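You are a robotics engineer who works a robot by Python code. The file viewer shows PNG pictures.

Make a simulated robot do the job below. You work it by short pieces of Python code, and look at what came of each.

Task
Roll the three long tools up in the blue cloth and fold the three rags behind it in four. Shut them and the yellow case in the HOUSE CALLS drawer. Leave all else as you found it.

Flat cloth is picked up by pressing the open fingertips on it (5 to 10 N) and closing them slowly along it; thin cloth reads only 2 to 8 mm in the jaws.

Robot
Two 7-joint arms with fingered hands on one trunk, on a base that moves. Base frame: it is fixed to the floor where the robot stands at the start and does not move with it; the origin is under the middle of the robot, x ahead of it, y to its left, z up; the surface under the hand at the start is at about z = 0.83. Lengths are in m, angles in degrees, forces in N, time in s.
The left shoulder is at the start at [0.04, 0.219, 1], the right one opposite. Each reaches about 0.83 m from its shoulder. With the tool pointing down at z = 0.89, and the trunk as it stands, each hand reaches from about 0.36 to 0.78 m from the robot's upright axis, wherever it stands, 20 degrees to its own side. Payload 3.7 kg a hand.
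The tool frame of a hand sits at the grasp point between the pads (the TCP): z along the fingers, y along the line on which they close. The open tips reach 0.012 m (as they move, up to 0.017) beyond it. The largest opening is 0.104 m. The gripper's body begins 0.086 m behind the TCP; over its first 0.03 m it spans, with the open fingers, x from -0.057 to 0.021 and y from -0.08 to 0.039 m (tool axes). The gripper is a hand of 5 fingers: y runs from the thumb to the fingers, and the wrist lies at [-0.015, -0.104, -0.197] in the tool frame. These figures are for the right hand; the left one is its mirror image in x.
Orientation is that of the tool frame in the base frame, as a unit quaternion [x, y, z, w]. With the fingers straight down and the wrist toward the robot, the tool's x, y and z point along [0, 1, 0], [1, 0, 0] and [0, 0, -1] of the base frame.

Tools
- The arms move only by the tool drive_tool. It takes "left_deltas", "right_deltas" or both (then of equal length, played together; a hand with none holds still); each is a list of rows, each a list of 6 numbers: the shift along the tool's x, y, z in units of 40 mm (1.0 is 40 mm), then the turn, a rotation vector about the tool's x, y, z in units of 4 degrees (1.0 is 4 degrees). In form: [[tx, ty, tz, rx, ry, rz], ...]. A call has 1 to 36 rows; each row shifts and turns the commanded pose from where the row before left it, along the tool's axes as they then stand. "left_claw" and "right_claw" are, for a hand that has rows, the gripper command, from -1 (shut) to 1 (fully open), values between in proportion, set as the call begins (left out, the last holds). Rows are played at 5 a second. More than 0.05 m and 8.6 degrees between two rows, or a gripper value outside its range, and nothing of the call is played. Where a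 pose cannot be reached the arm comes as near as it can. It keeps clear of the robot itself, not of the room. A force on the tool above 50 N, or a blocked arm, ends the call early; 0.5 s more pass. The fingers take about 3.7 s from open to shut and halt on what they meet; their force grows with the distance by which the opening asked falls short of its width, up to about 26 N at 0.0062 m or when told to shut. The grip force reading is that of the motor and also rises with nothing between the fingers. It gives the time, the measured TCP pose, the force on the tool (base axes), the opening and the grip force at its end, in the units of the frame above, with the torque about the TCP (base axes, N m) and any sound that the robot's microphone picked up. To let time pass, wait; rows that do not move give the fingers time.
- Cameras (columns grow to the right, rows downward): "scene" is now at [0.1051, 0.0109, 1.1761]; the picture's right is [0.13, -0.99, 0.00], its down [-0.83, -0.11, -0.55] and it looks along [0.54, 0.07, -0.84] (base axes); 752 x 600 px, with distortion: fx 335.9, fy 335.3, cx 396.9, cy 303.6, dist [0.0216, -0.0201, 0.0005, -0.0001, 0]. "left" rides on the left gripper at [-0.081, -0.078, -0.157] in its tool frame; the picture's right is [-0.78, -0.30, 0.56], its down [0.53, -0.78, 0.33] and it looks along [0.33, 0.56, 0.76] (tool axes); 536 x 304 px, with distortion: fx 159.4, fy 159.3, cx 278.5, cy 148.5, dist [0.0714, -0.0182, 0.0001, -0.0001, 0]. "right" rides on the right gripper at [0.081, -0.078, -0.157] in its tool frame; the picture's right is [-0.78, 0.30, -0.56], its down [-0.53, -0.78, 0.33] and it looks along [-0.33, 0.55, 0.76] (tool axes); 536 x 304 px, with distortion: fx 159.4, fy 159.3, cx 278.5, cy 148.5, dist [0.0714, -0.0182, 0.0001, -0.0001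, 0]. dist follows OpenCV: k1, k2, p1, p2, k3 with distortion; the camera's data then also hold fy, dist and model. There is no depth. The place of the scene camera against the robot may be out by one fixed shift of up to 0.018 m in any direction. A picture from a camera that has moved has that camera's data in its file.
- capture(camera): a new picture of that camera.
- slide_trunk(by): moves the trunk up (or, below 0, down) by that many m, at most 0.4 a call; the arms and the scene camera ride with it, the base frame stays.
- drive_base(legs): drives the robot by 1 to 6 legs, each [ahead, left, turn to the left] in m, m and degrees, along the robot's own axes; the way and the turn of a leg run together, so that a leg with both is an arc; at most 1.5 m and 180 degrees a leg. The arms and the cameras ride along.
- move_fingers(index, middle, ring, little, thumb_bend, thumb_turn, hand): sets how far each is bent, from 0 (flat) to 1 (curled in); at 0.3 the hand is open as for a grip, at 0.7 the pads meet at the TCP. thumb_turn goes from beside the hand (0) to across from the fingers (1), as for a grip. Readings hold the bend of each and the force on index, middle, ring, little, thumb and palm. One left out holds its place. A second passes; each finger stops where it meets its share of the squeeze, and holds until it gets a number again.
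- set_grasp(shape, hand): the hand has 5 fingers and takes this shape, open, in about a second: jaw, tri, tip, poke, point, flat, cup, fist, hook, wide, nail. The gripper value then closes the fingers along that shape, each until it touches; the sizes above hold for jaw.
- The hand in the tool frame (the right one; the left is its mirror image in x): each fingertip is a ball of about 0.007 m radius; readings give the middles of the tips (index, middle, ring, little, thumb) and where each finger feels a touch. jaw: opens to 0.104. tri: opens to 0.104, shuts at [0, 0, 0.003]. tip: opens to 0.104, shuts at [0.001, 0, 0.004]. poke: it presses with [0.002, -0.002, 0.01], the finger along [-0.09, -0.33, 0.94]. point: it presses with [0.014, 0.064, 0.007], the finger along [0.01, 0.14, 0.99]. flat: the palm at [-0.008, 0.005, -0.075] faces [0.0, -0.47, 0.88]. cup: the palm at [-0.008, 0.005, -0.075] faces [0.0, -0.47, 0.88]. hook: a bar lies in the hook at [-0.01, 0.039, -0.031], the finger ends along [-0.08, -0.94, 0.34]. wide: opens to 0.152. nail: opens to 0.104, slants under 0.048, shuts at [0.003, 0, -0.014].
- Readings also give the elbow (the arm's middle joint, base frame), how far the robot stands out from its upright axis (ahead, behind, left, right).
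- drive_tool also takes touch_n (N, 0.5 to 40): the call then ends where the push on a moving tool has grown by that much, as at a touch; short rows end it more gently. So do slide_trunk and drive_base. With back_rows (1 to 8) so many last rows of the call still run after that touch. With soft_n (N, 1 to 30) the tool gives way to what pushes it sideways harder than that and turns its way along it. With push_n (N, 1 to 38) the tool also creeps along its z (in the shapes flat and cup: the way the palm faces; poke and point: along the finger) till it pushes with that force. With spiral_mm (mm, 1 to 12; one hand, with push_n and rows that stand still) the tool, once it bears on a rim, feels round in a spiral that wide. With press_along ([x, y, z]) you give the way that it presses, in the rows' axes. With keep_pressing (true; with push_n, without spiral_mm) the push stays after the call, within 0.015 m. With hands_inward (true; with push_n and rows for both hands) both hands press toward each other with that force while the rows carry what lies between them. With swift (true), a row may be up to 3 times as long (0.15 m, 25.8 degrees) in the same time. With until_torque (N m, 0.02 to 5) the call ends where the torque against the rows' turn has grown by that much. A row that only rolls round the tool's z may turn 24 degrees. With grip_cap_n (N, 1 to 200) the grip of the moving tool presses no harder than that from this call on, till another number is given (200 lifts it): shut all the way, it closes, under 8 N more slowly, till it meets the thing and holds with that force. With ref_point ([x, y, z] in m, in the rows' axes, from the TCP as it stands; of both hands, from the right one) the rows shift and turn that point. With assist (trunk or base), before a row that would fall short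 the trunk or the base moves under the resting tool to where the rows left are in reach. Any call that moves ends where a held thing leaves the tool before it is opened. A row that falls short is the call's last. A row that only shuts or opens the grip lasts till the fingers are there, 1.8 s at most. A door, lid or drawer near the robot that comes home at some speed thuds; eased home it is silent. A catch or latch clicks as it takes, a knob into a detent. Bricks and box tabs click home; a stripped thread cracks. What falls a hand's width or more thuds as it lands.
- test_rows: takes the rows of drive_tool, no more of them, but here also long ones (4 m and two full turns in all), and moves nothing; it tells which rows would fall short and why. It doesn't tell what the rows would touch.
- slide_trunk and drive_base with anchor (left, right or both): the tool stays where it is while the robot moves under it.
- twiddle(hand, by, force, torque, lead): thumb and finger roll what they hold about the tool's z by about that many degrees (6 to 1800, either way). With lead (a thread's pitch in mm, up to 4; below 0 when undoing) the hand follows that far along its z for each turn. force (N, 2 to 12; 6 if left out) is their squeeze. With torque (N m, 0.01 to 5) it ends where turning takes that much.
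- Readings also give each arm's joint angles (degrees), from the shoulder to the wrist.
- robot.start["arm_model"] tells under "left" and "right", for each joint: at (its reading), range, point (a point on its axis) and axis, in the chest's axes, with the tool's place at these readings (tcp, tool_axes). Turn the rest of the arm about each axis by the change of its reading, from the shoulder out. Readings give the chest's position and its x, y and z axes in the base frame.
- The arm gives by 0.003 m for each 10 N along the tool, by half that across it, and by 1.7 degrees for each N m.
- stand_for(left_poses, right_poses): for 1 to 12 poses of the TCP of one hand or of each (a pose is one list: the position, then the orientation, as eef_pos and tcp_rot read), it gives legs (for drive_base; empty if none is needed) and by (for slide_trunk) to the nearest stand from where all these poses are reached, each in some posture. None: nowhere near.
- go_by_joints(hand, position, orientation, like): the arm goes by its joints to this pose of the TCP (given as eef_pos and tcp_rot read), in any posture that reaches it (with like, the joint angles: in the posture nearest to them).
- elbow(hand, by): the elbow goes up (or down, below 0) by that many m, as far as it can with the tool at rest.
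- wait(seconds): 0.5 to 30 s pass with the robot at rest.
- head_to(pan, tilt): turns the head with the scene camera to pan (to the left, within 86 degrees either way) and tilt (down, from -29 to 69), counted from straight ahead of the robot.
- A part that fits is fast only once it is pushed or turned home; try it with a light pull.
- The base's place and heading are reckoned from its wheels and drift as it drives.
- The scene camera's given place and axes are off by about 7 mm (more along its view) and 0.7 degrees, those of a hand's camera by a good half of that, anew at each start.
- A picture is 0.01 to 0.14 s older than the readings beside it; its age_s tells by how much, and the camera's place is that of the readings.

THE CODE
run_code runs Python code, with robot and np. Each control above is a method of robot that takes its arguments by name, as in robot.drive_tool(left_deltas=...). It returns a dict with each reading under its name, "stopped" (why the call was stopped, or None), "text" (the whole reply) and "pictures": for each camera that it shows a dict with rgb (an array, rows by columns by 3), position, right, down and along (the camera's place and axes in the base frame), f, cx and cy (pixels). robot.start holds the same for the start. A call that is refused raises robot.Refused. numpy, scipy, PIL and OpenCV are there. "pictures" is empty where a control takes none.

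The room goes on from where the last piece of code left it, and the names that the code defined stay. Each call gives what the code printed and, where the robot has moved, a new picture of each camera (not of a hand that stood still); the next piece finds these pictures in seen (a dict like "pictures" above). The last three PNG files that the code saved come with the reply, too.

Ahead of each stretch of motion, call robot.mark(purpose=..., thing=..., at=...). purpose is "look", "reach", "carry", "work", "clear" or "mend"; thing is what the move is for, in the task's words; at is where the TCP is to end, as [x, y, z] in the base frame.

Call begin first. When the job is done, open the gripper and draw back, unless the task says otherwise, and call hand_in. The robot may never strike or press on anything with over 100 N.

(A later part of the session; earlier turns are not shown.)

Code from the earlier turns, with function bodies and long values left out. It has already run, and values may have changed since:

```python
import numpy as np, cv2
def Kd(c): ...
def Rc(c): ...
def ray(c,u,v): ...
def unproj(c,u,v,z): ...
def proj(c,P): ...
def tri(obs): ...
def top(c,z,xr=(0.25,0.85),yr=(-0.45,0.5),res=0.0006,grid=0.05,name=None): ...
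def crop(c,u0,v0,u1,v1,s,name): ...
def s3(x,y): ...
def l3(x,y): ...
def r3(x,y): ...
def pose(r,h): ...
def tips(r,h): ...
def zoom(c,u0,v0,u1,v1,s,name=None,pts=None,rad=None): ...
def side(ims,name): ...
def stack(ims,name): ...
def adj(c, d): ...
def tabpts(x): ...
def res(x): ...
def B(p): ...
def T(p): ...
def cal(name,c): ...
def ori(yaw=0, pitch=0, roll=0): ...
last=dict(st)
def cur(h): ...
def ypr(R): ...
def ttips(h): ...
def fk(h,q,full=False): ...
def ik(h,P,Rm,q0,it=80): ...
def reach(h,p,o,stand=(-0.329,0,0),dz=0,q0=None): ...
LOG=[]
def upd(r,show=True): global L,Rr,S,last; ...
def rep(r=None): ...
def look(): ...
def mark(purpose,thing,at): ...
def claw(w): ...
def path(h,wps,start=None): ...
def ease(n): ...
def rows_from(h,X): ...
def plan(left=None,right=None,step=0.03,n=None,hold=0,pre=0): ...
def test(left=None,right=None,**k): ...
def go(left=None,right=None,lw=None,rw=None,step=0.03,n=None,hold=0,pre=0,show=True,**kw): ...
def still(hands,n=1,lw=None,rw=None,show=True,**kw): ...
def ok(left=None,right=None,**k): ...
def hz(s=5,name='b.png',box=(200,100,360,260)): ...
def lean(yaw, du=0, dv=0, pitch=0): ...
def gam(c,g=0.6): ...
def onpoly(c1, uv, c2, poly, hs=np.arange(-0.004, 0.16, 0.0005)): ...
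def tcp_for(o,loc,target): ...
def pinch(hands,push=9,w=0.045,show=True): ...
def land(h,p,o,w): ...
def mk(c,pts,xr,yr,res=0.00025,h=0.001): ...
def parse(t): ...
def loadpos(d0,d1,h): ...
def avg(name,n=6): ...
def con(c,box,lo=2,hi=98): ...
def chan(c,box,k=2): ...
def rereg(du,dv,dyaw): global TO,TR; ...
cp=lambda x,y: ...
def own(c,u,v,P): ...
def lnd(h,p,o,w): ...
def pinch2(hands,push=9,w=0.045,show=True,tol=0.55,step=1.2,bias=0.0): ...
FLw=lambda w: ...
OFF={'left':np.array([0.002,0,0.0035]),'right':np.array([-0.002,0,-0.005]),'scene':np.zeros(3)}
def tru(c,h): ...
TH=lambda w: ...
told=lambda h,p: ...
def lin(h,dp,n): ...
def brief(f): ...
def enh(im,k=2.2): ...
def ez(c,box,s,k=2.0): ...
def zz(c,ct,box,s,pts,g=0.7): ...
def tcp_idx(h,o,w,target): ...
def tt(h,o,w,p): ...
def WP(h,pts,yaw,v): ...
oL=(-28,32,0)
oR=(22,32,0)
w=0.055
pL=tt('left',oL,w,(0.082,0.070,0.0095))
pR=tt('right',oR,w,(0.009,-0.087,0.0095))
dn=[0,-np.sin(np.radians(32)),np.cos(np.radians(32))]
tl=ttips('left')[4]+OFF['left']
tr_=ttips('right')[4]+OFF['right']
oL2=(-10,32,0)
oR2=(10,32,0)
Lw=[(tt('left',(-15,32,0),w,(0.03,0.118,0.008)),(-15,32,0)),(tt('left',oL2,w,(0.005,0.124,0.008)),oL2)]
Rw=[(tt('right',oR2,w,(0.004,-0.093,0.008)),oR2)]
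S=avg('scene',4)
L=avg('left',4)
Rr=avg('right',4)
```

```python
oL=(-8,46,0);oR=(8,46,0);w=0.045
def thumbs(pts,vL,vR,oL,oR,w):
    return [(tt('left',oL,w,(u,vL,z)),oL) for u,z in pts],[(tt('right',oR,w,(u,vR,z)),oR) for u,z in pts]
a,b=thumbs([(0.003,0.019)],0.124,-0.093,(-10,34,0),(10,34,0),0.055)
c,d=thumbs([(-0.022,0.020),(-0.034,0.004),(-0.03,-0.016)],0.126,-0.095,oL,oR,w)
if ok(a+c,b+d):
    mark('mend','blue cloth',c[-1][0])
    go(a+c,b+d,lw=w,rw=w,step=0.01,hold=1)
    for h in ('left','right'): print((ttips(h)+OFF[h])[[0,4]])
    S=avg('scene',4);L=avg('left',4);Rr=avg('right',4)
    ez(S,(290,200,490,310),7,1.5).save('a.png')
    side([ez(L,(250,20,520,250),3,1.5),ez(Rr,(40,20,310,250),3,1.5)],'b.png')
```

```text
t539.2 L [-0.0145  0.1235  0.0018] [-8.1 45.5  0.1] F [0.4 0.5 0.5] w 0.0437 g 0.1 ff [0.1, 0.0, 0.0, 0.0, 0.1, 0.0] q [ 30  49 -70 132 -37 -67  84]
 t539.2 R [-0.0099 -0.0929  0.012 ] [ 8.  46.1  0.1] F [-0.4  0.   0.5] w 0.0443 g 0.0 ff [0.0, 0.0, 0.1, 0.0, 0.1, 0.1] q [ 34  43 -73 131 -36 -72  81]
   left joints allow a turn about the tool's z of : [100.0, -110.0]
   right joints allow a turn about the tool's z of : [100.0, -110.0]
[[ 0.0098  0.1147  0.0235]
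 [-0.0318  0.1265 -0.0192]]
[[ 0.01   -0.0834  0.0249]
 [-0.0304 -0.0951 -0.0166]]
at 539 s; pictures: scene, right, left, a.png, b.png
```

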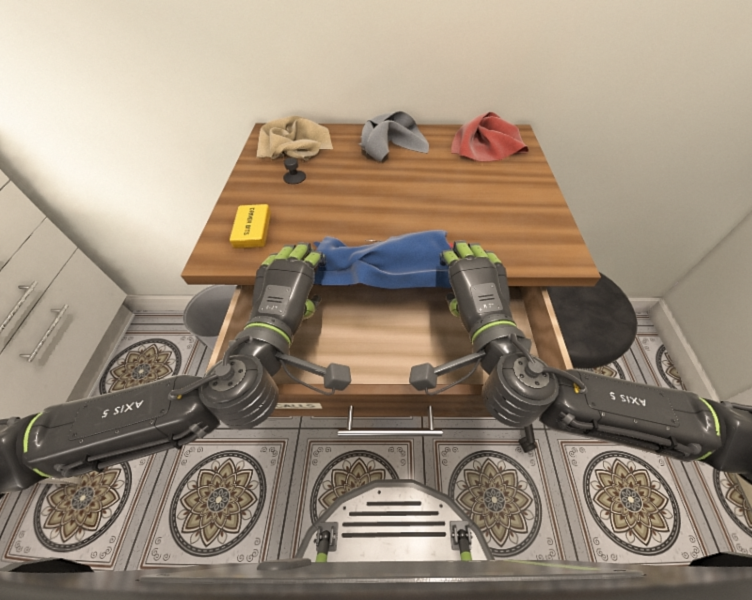

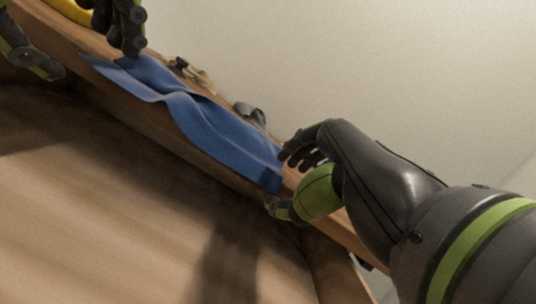

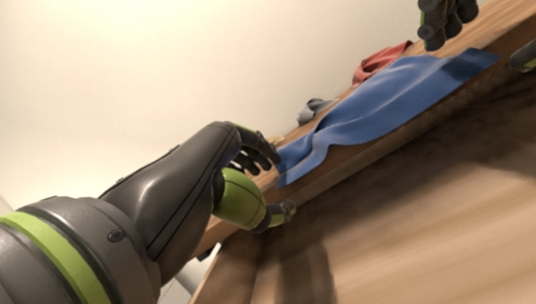

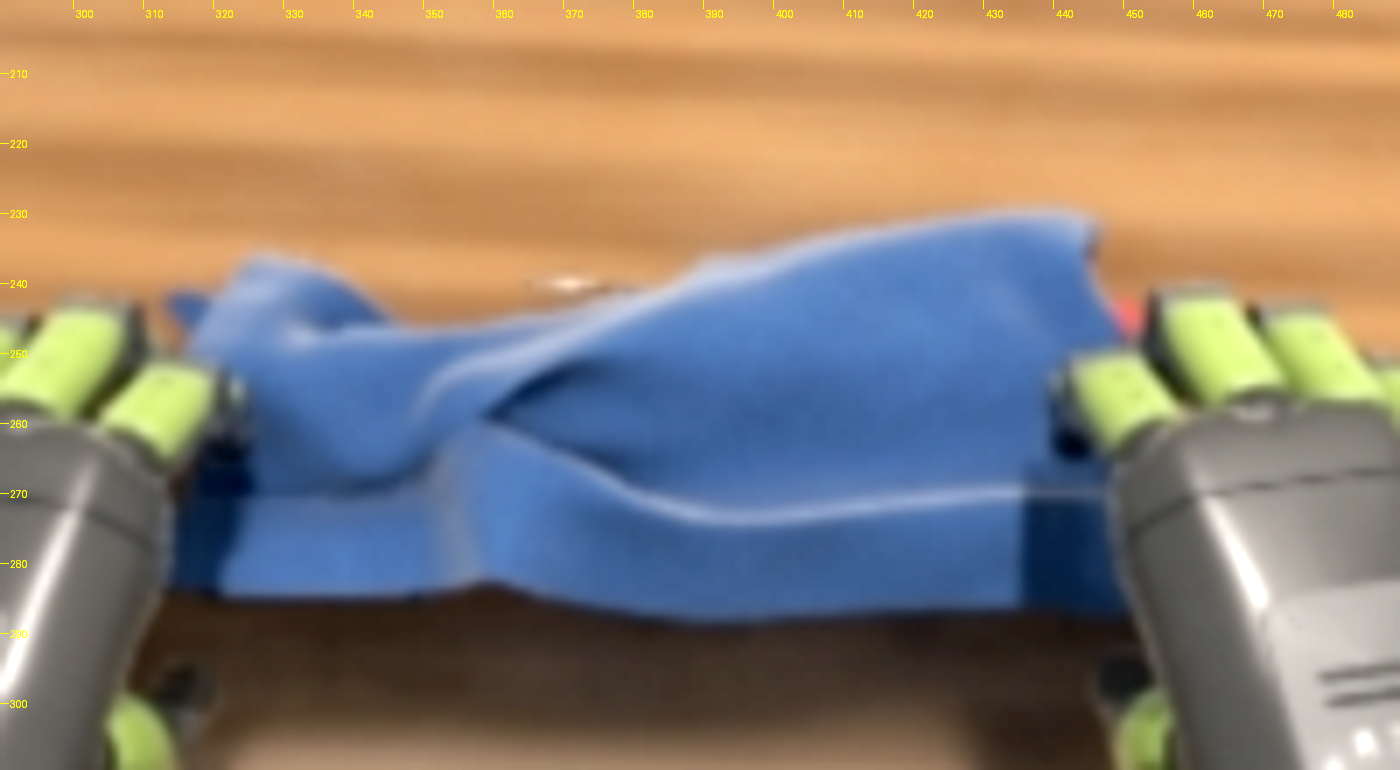

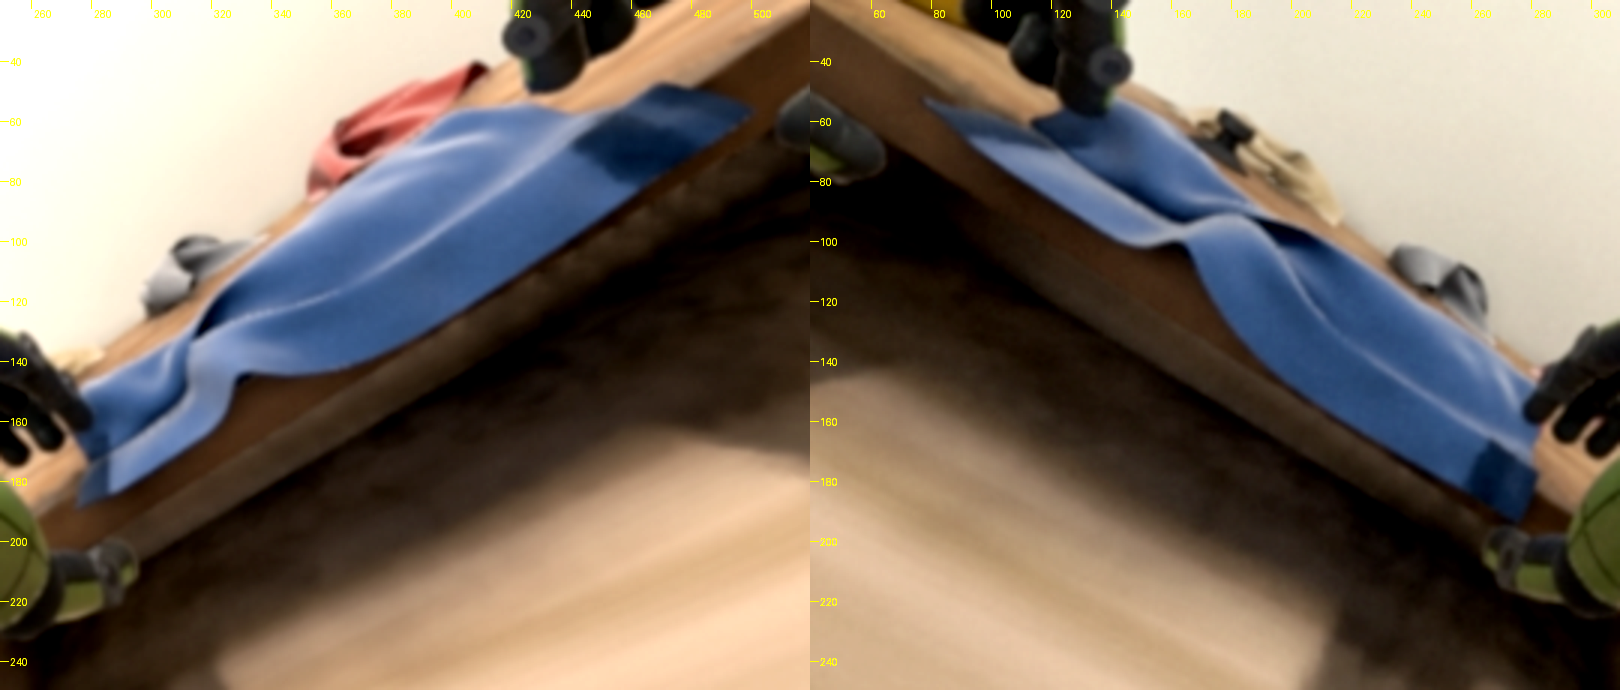

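```python
Lt=tru(L,'left');Rt=tru(Rr,'right')
P={'L corner':[(Lt,275.5,188.5),(Rt,77,52)],'R corner':[(Lt,500,57),(Rt,276,193.5)],'snag':[(S,359,259.5),(Lt,313,133),(Rt,182,91)]}
for k,v in P.items(): print(k,tri(v))
print(unproj(S,320,285,0.002),unproj(S,440,286.5,0.002))
```

```text
L corner (array([ 0.0037,  0.1374, -0.0051]), [0.0014, 0.0014])
R corner (array([-0.0177, -0.0988, -0.0089]), [0.0005, 0.0005])
snag (array([0.0194, 0.0555, 0.0207]), [0.0014, 0.0024, 0.0012])
[-0.0207  0.1167  0.002 ] [-0.0231 -0.0783  0.002 ]
at 539 s; pictures: none, as the robot has not moved
```

```python
def edge_close(hands,w,rows=7):
    rr=[[0,-(w/2-0.0055)/0.04/rows,0,0,0,0]]*rows+[[0.]*6]*3
    a={}
    for h in hands: a[h+'_deltas']=rr; a[h+'_claw']=-1.
    r=robot.drive_tool(**a);LOG.append(r['text']);return upd(r)
c,d=thumbs([(-0.02,-0.021),(-0.0125,-0.014),(-0.0115,-0.004),(-0.011,0.002)],0.126,-0.092,oL,oR,w)
mark('mend','blue cloth',c[-1][0])
go(c,d,step=0.007,show=False)
edge_close(['left','right'],w)
for h in ('left','right'): print((ttips(h)+OFF[h])[[0,1,4]])
S=avg('scene',3);L=avg('left',3);Rr=avg('right',3)
side([ez(L,(250,20,520,250),3,1.5),ez(Rr,(40,20,310,250),3,1.5)],'b.png')
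```

```text
t543.7 L [-0.0064  0.1249  0.0095] [-8.1 46.2 -0.2] F [0.  0.4 0.2] w 0.0 g 26.4 ff [0.0, 0.0, 0.0, 0.0, 0.1, 0.1] q [ 31  50 -70 132 -36 -67  84]
 t543.7 R [-0.0021 -0.0908  0.0178] [ 8.  46.1  0.1] F [-0.1  0.2  0.4] w 0.0 g 26.0 ff [0.0, 0.0, 0.1, 0.0, 0.0, 0.1] q [ 35  42 -72 131 -34 -72  80]
   left_mean force : [0.14, 0.44, 0.22]
   right_mean force : [-0.02, 0.03, 0.46]
   left joints allow a turn about the tool's z of : [100.0, -100.0]
   right joints allow a turn about the tool's z of : [100.0, -110.0]
[[ 0.0001  0.1189  0.0122]
 [-0.0007  0.1334  0.0098]
 [-0.0047  0.1268  0.0061]]
[[-0.     -0.0836  0.0122]
 [ 0.0024 -0.1009  0.0124]
 [-0.0054 -0.0919  0.0063]]
at 544 s; pictures: scene, right, left, b.png
```

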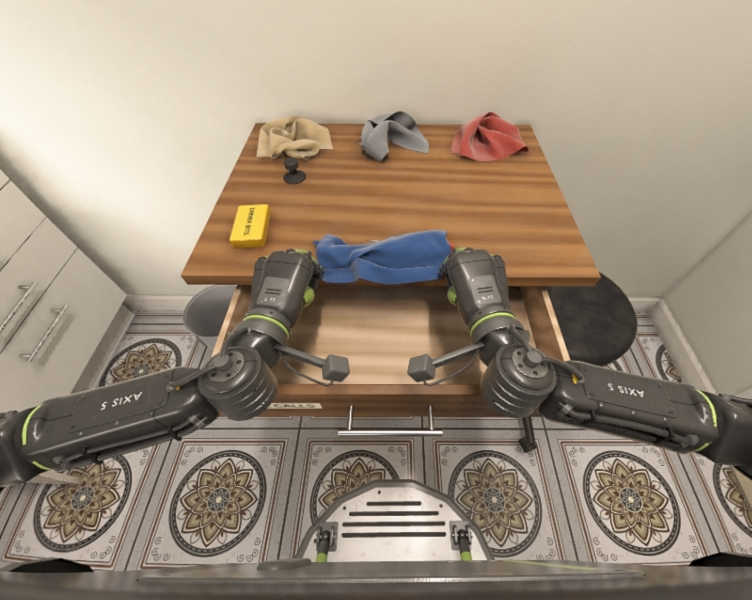

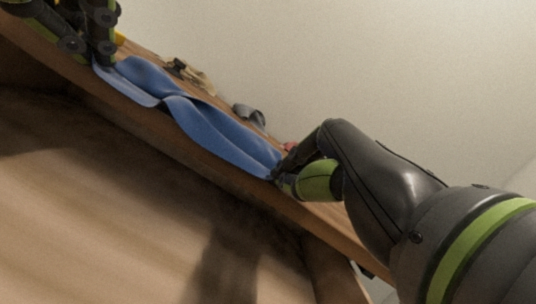

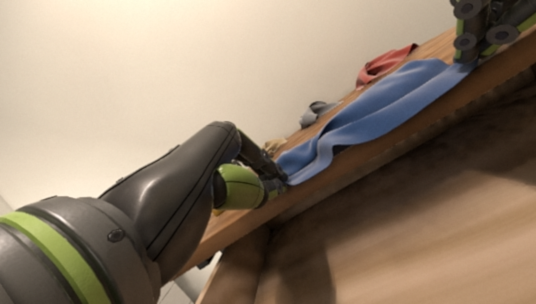

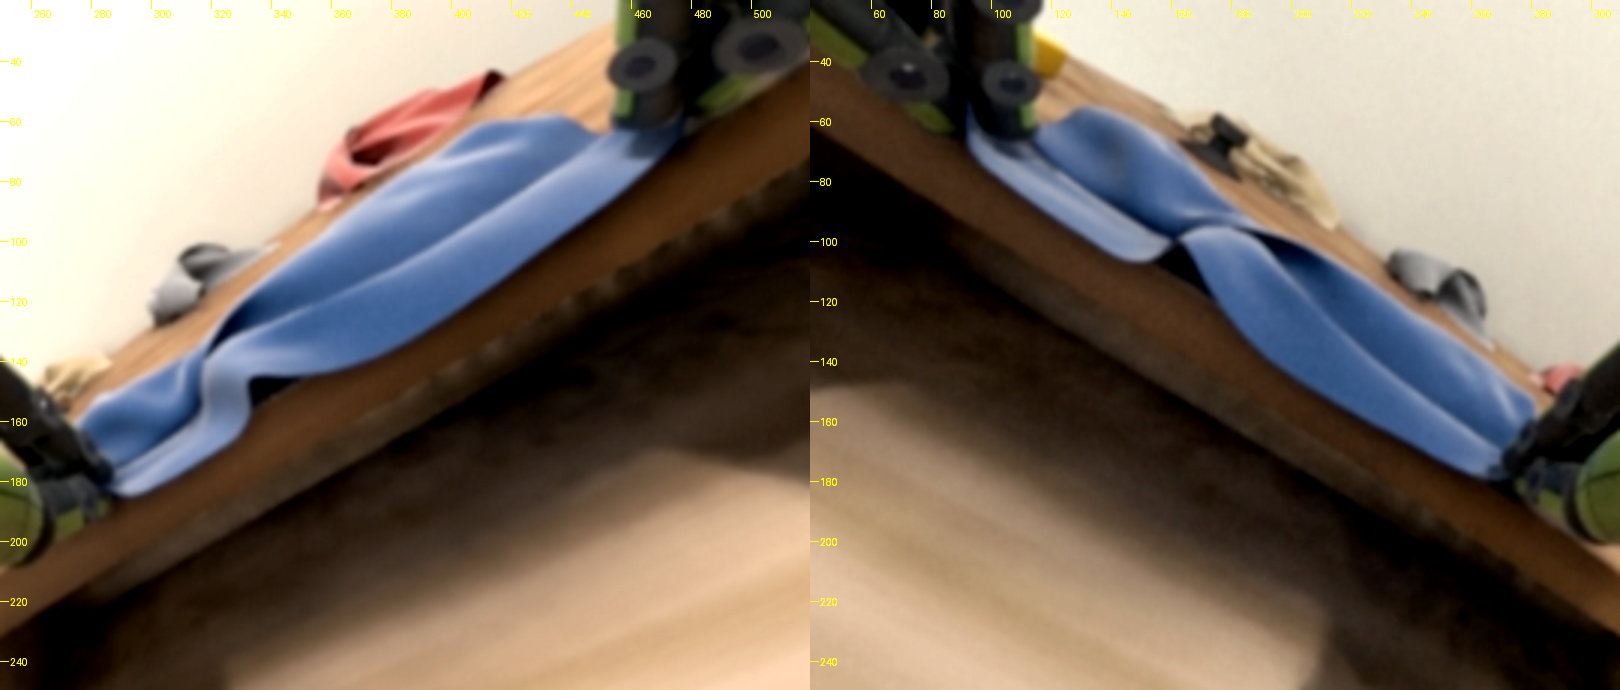

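```python
Lw=WP('left',[(0.012,0.035,40),(0.05,0.062,30),(0.095,0.075,20)],-8,0.124)
Rw=WP('right',[(0.015,0.038,40),(0.06,0.072,30),(0.115,0.085,20)],8,-0.094)
mark('mend','blue cloth',Lw[-1][0])
go(Lw,Rw,step=0.012,hold=2)
S=avg('scene',4);L=avg('left',4);Rr=avg('right',4)
ez(S,(290,170,490,290),7,1.5).save('a.png')
side([ez(L,(260,20,536,270),3,1.5),ez(Rr,(20,20,300,270),3,1.5)],'b.png')
```

```text
t547.7 L [0.0927 0.1242 0.0725] [-8.1 20.  -0.1] F [0.1 0.4 0. ] w 0.0 g 26.6 ff [0.0, 0.0, 0.0, 0.0, 0.1, 0.0] q [ 61  40 -61 114  26 -74  57]
 t547.7 R [ 0.1176 -0.0933  0.0897] [ 8.2 20.   0.1] F [-0.2 -0.1  0. ] w 0.0 g 26.3 ff [0.0, 0.0, 0.0, 0.0, 0.0, 0.1] q [ 64  33 -60 107  26 -76  54]
   left_mean force : [0.12, 0.39, -0.04]
   right_mean force : [-0.17, -0.09, 0.0]
   left joints allow a turn about the tool's z of : [210.0, -120.0]
   right joints allow a turn about the tool's z of : [60.0, -200.0]
at 548 s; pictures: scene, right, left, a.png, b.png
```

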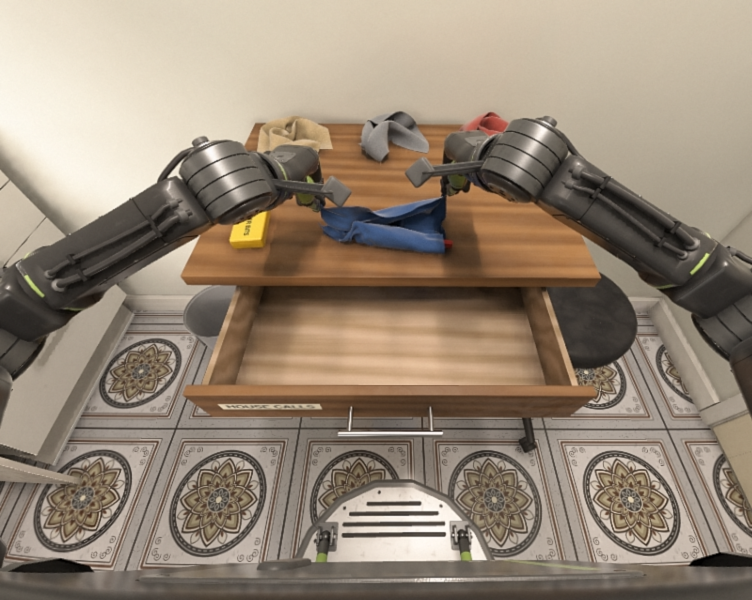

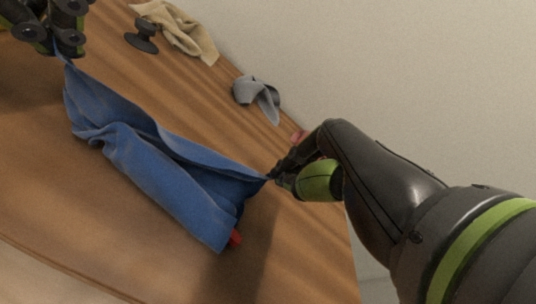

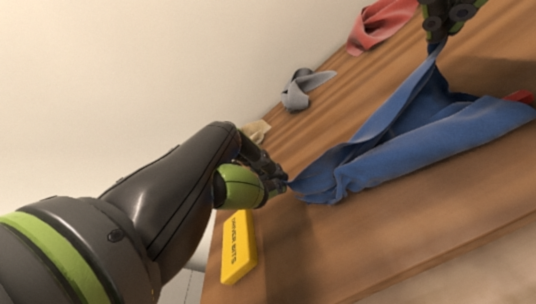

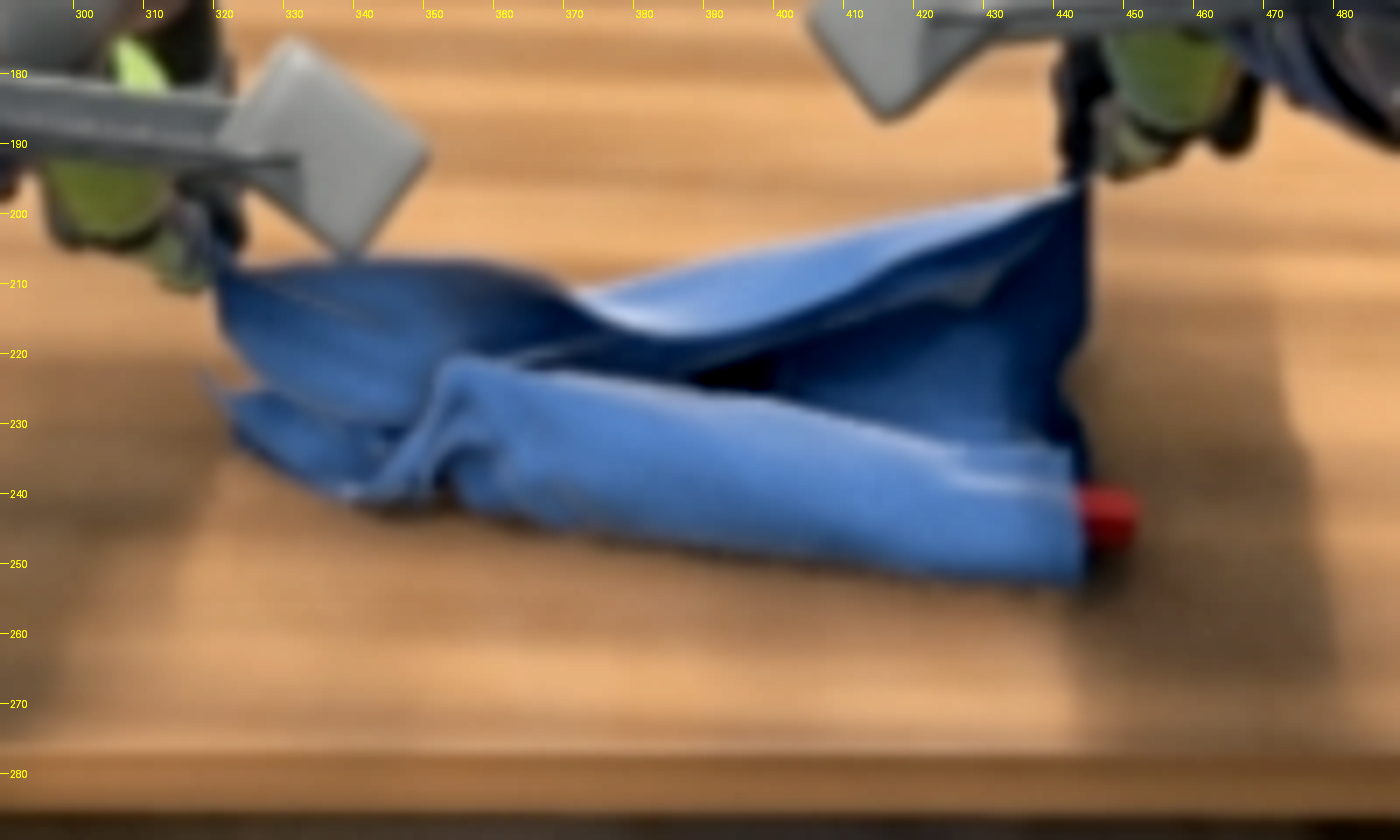

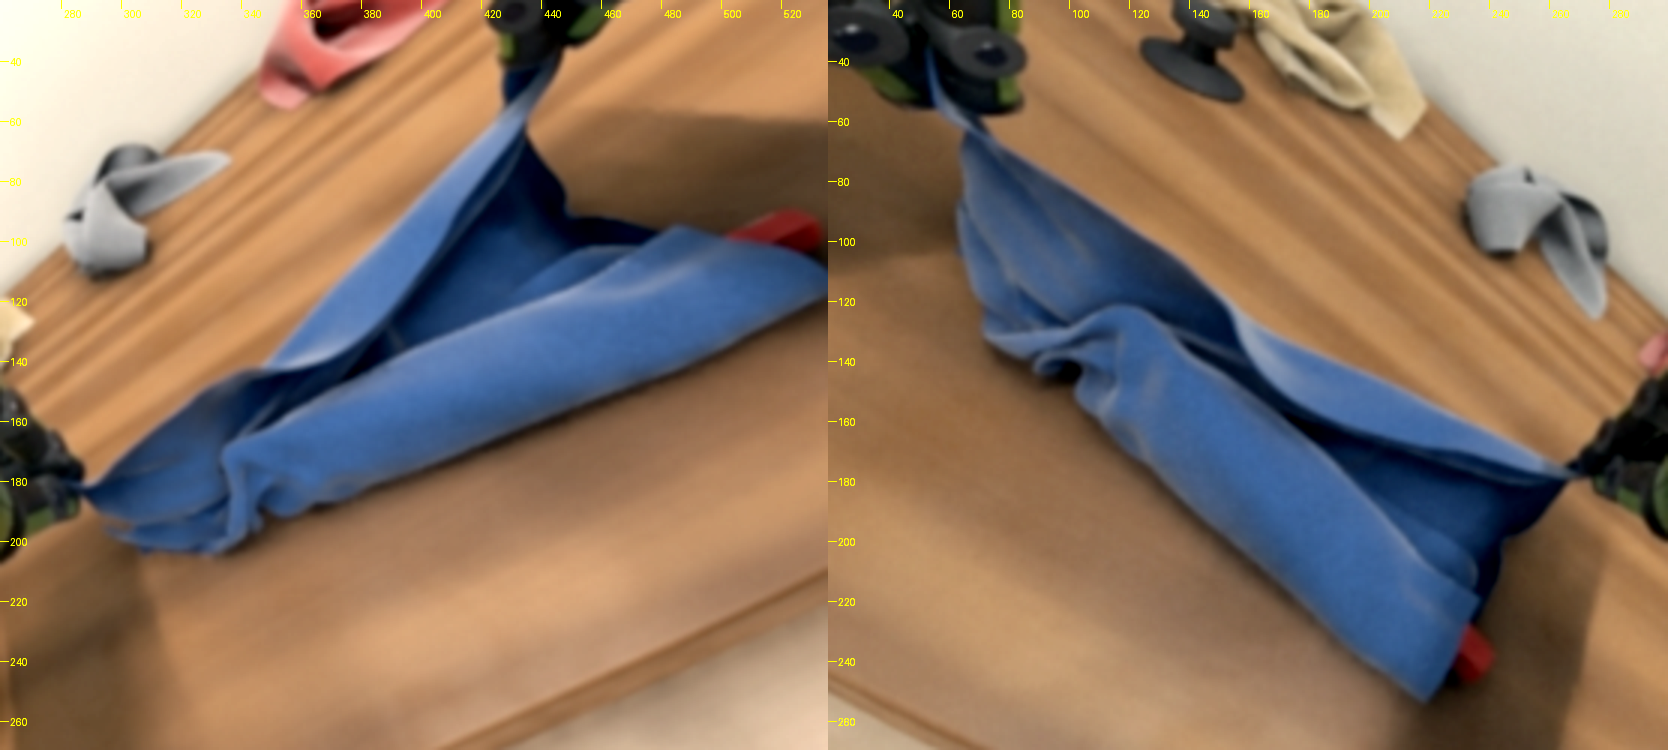

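```python
S=avg('scene',10);L=avg('left',10);Rr=avg('right',10)
print(last['t'])
enh(zoom(gam(Rr,0.55),50,50,190,190,9),2.5).save('a.png')
enh(zoom(gam(S,0.55),310,195,410,255,15),2.5).save('b.png')
enh(zoom(gam(L,0.6),280,110,420,215,11),2.5).save('c.png')
```

```text
547.7
at 552 s; pictures: a.png, b.png, c.png
```

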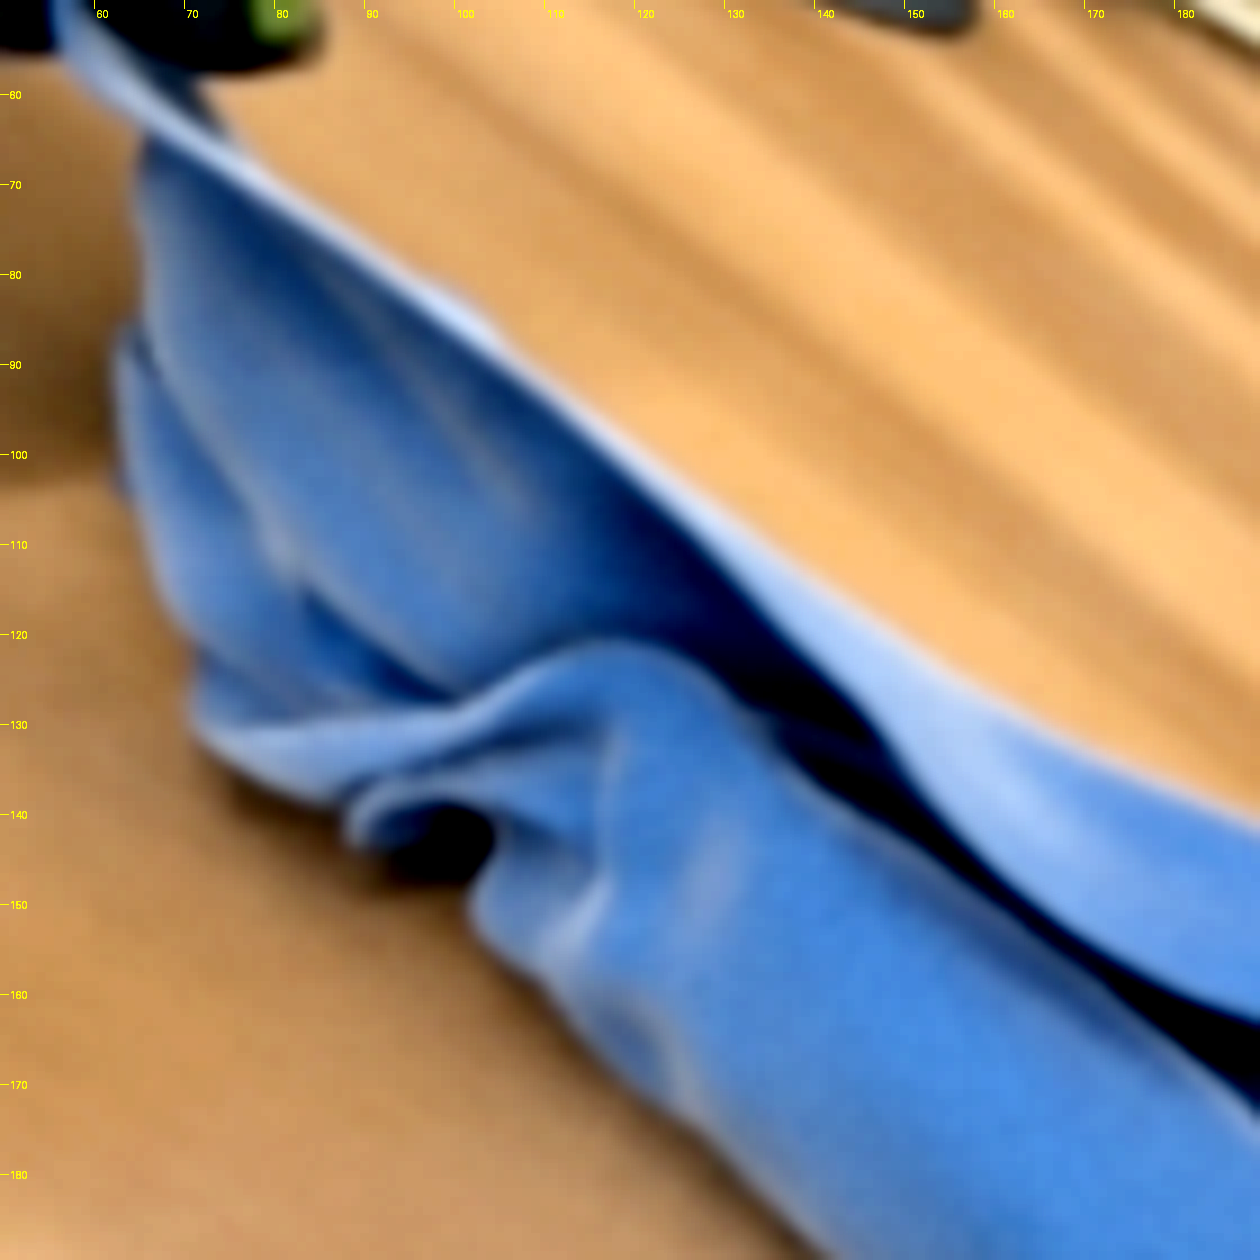

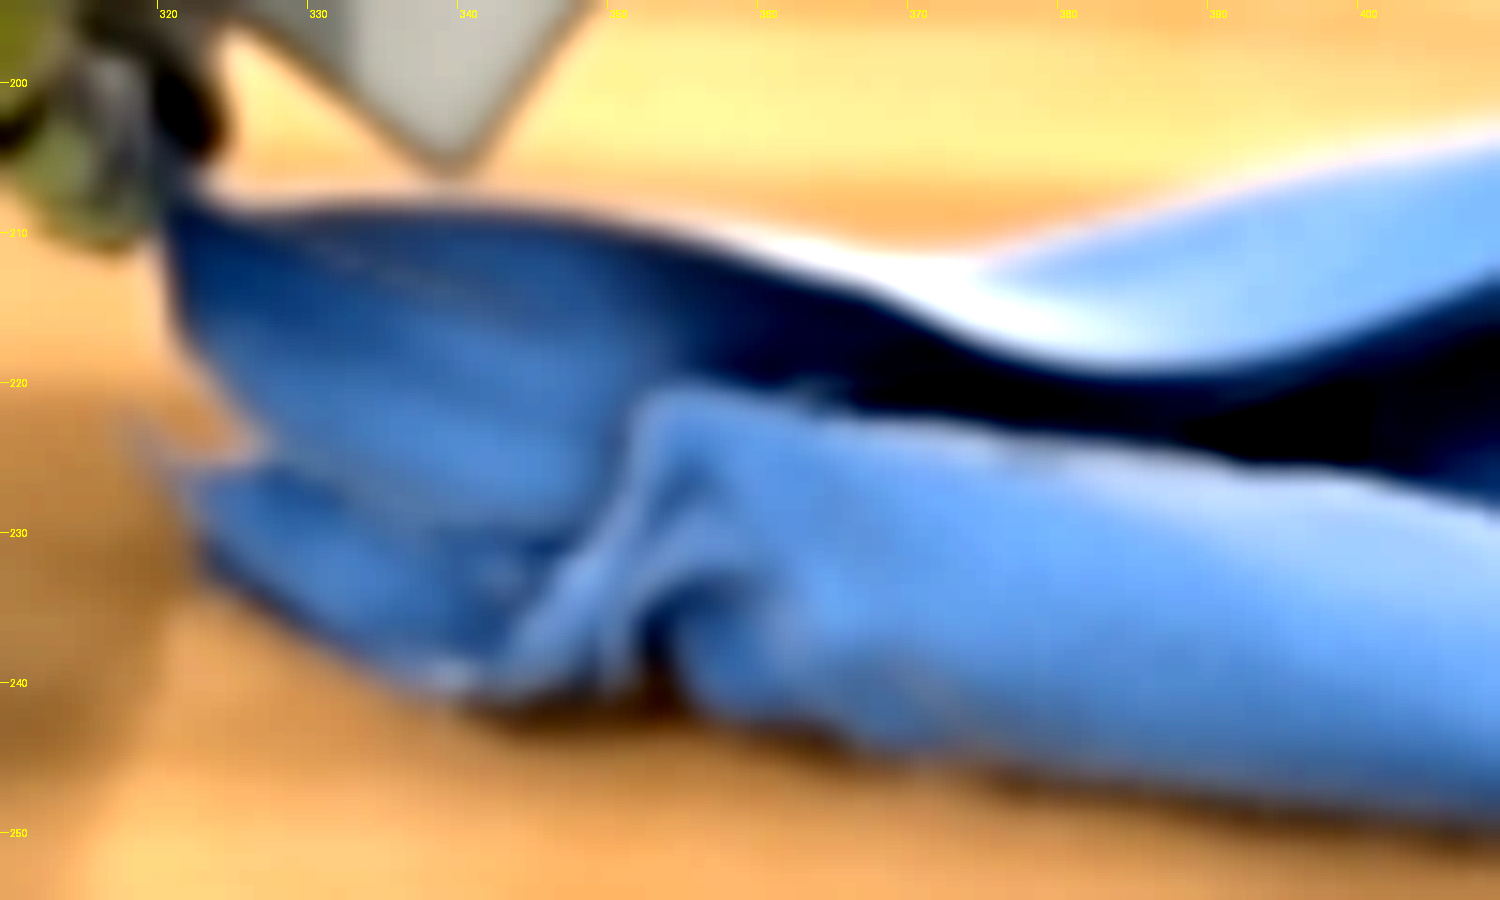

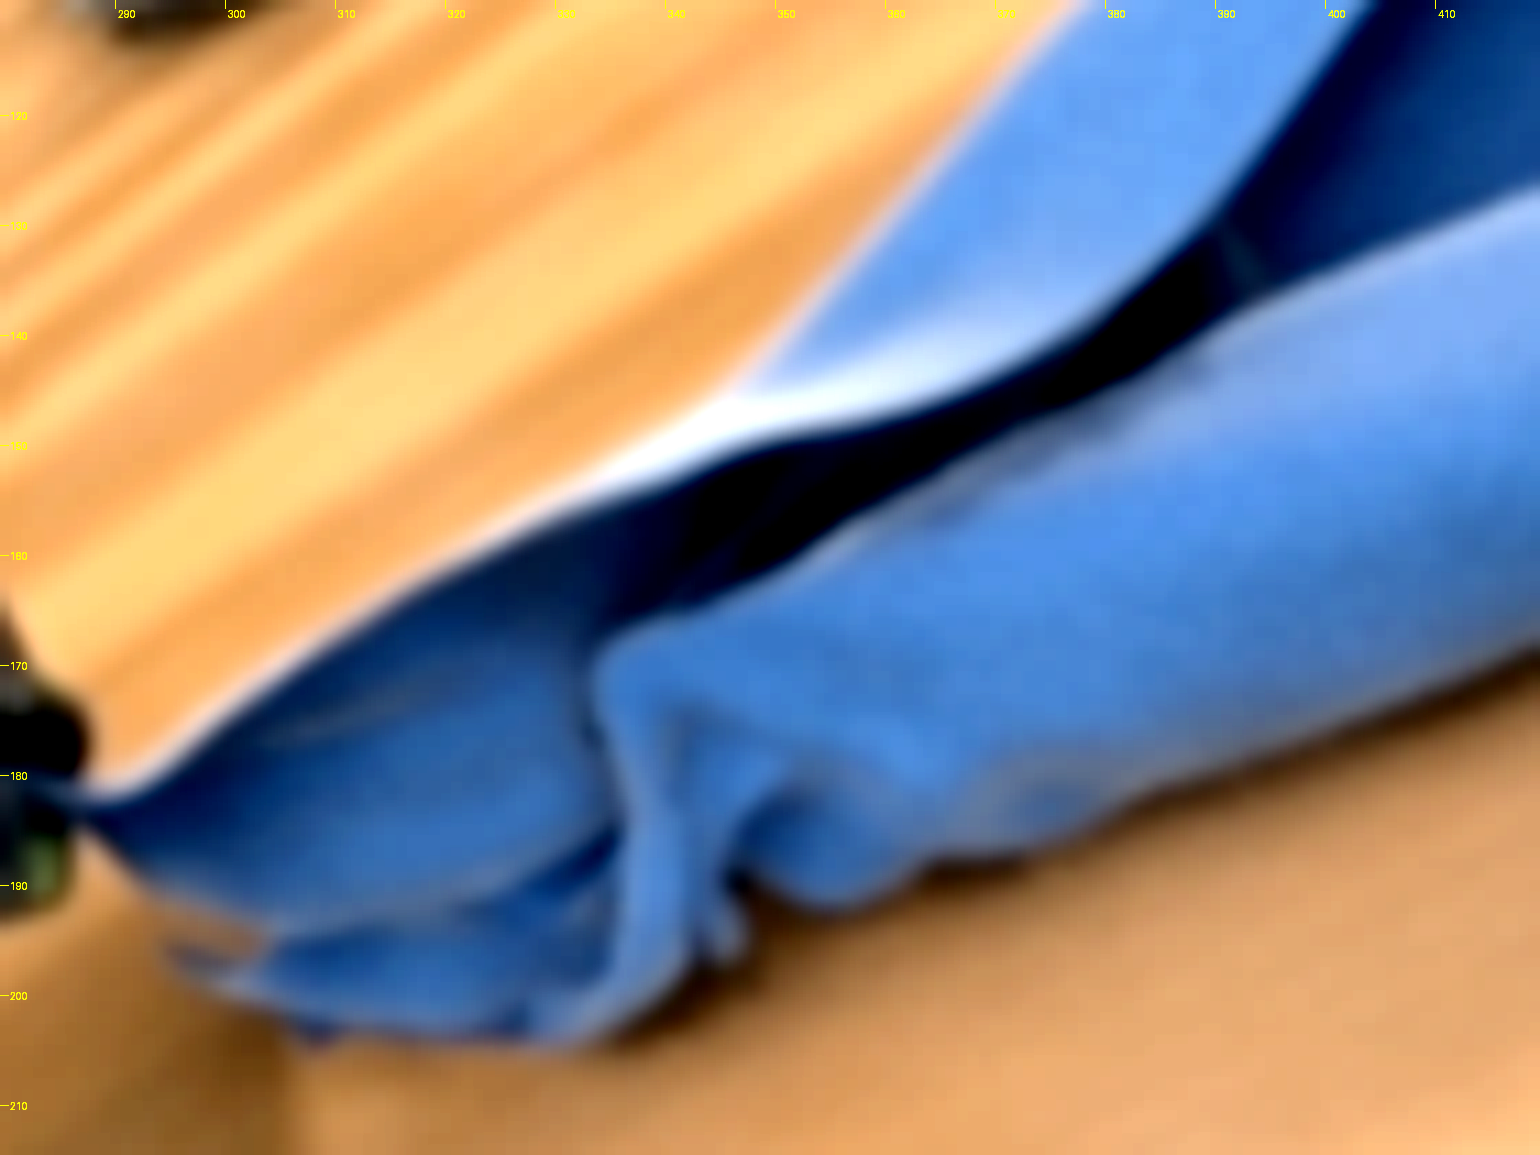

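```python
Lw=WP('left',[(0.125,0.055,18)],-8,0.122)
Rw=WP('right',[(0.155,0.065,14),(0.185,0.03,8)],8,-0.088)
mark('mend','blue cloth',Rw[-1][0])
go(Lw,Rw,step=0.015,show=False)
still(['right'],n=5,rw=0.03,show=False)
Rw=[((0.19,-0.10,0.065),(6,6,0)),((0.12,-0.125,0.08),(-3,3,0)),((0.085,-0.115,0.06),(-12,0,0))]
mark('mend','red tool',Rw[-1][0])
go(None,Rw,rw=0.04,step=0.02,hold=1)
S=avg('scene',4);L=avg('left',4);Rr=avg('right',4)
ez(S,(290,160,490,280),7,1.5).save('a.png')
side([ez(L,(260,20,536,270),3,1.5),ez(Rr,(40,20,340,270),3,1.5)],'b.png')
```

```text
t559.7 L [0.1236 0.122  0.0509] [-8.  18.3  0.1] F [-0.   0.6  0.5] w 0.0 g 26.0 ff [0.1, 0.0, 0.1, 0.1, 0.0, 0.0] q [ 61  37 -62 105  26 -70  54]
 t559.7 R [ 0.0845 -0.1147  0.0603] [-12.3  -0.2  -0.3] F [ 0.4 -0.3  0.1] w 0.0394 g 0.0 ff [0.0, 0.0, 0.0, 0.0, 0.1, 0.1] q [  68   27  -60  100   36 -100   66]
   right joints allow a turn about the tool's z of : [120.0, -150.0]
at 560 s; pictures: scene, right, left, a.png, b.png
```

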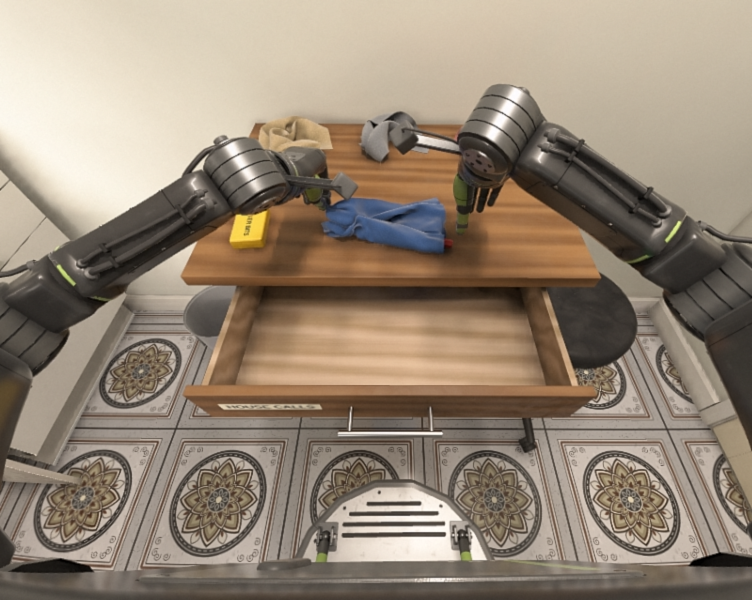

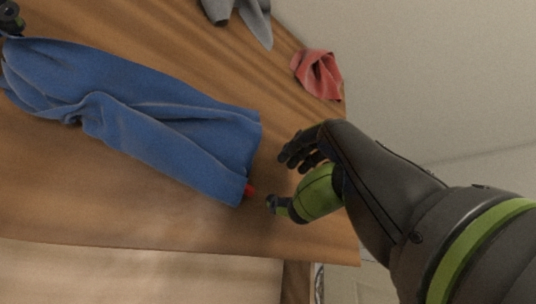

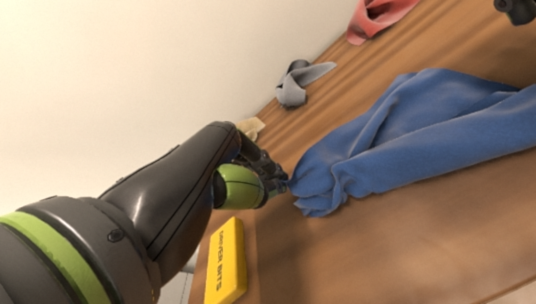

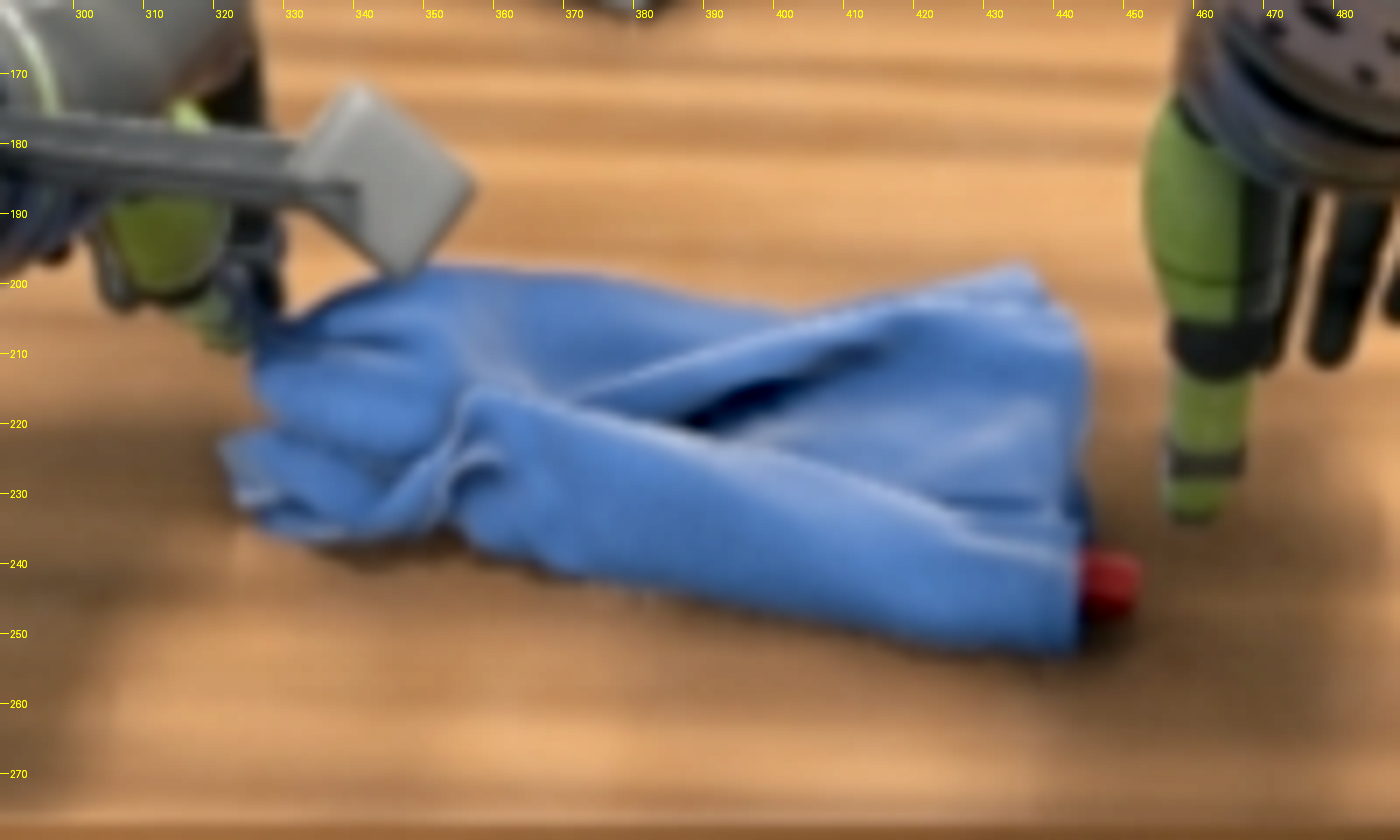

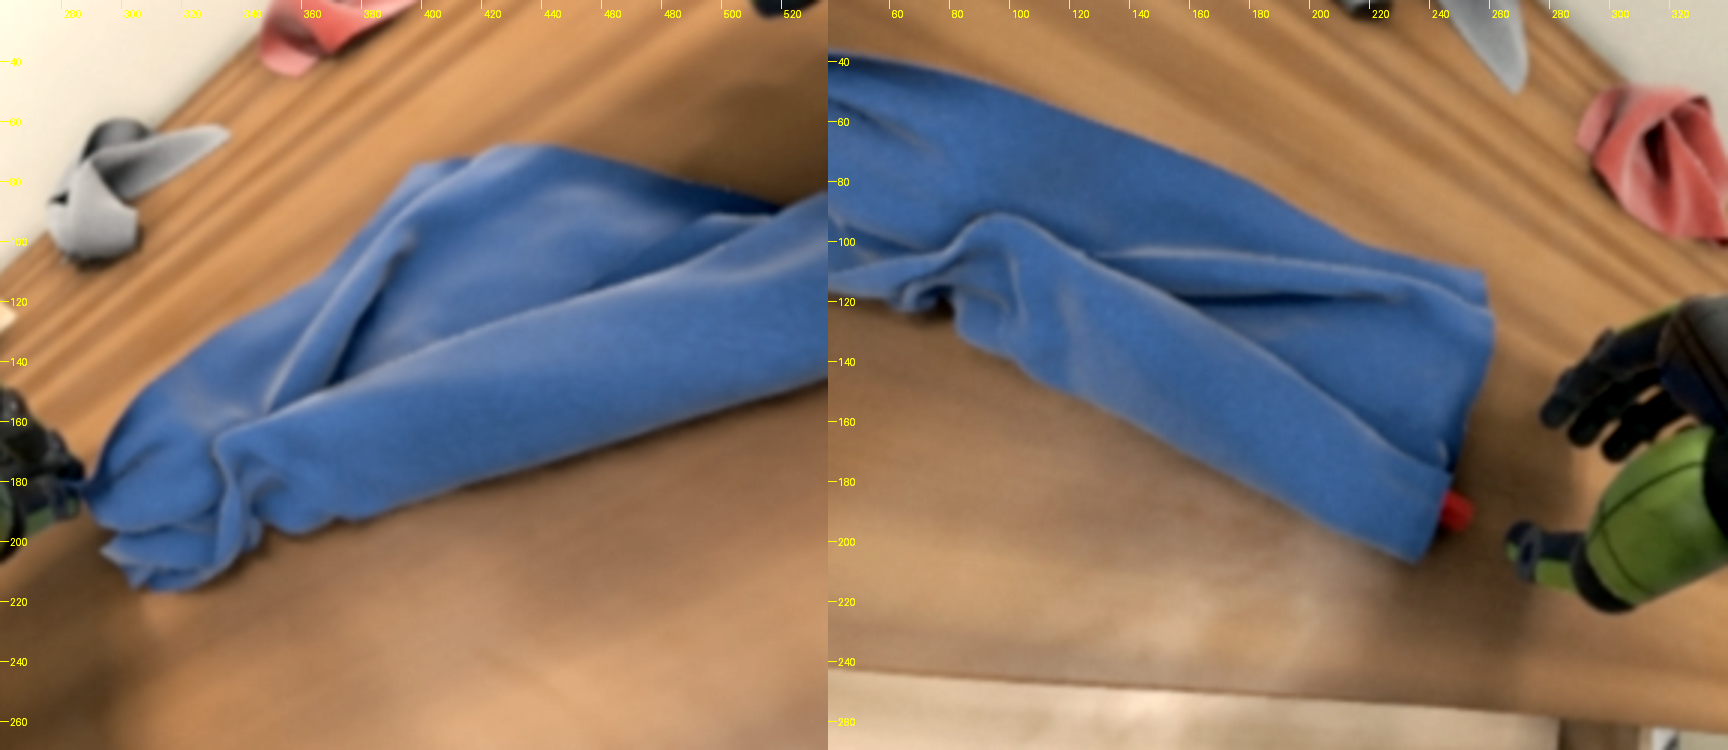

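```python
Lt=tru(L,'left');Rt=tru(Rr,'right')
side([enh(zoom(gam(S,0.6),430,225,465,260,20),2),enh(zoom(gam(Rr,0.6),228,168,268,212,16),2)],'a.png')
print(tri([(S,449,243),(Rt,250,190)]),tri([(S,443.7,238.5),(Rt,246,182.5)]),tri([(S,443,252.5),(Rt,236,206.5)]))
print(last['t'])
```

```text
(array([ 0.0703, -0.1005,  0.0099]), [0.0002, 0.0002]) (array([ 0.0773, -0.0911,  0.014 ]), [0.0002, 0.0002]) (array([ 0.0474, -0.0877,  0.0096]), [0.0005, 0.0005])
559.7
at 560 s; pictures: a.png
```

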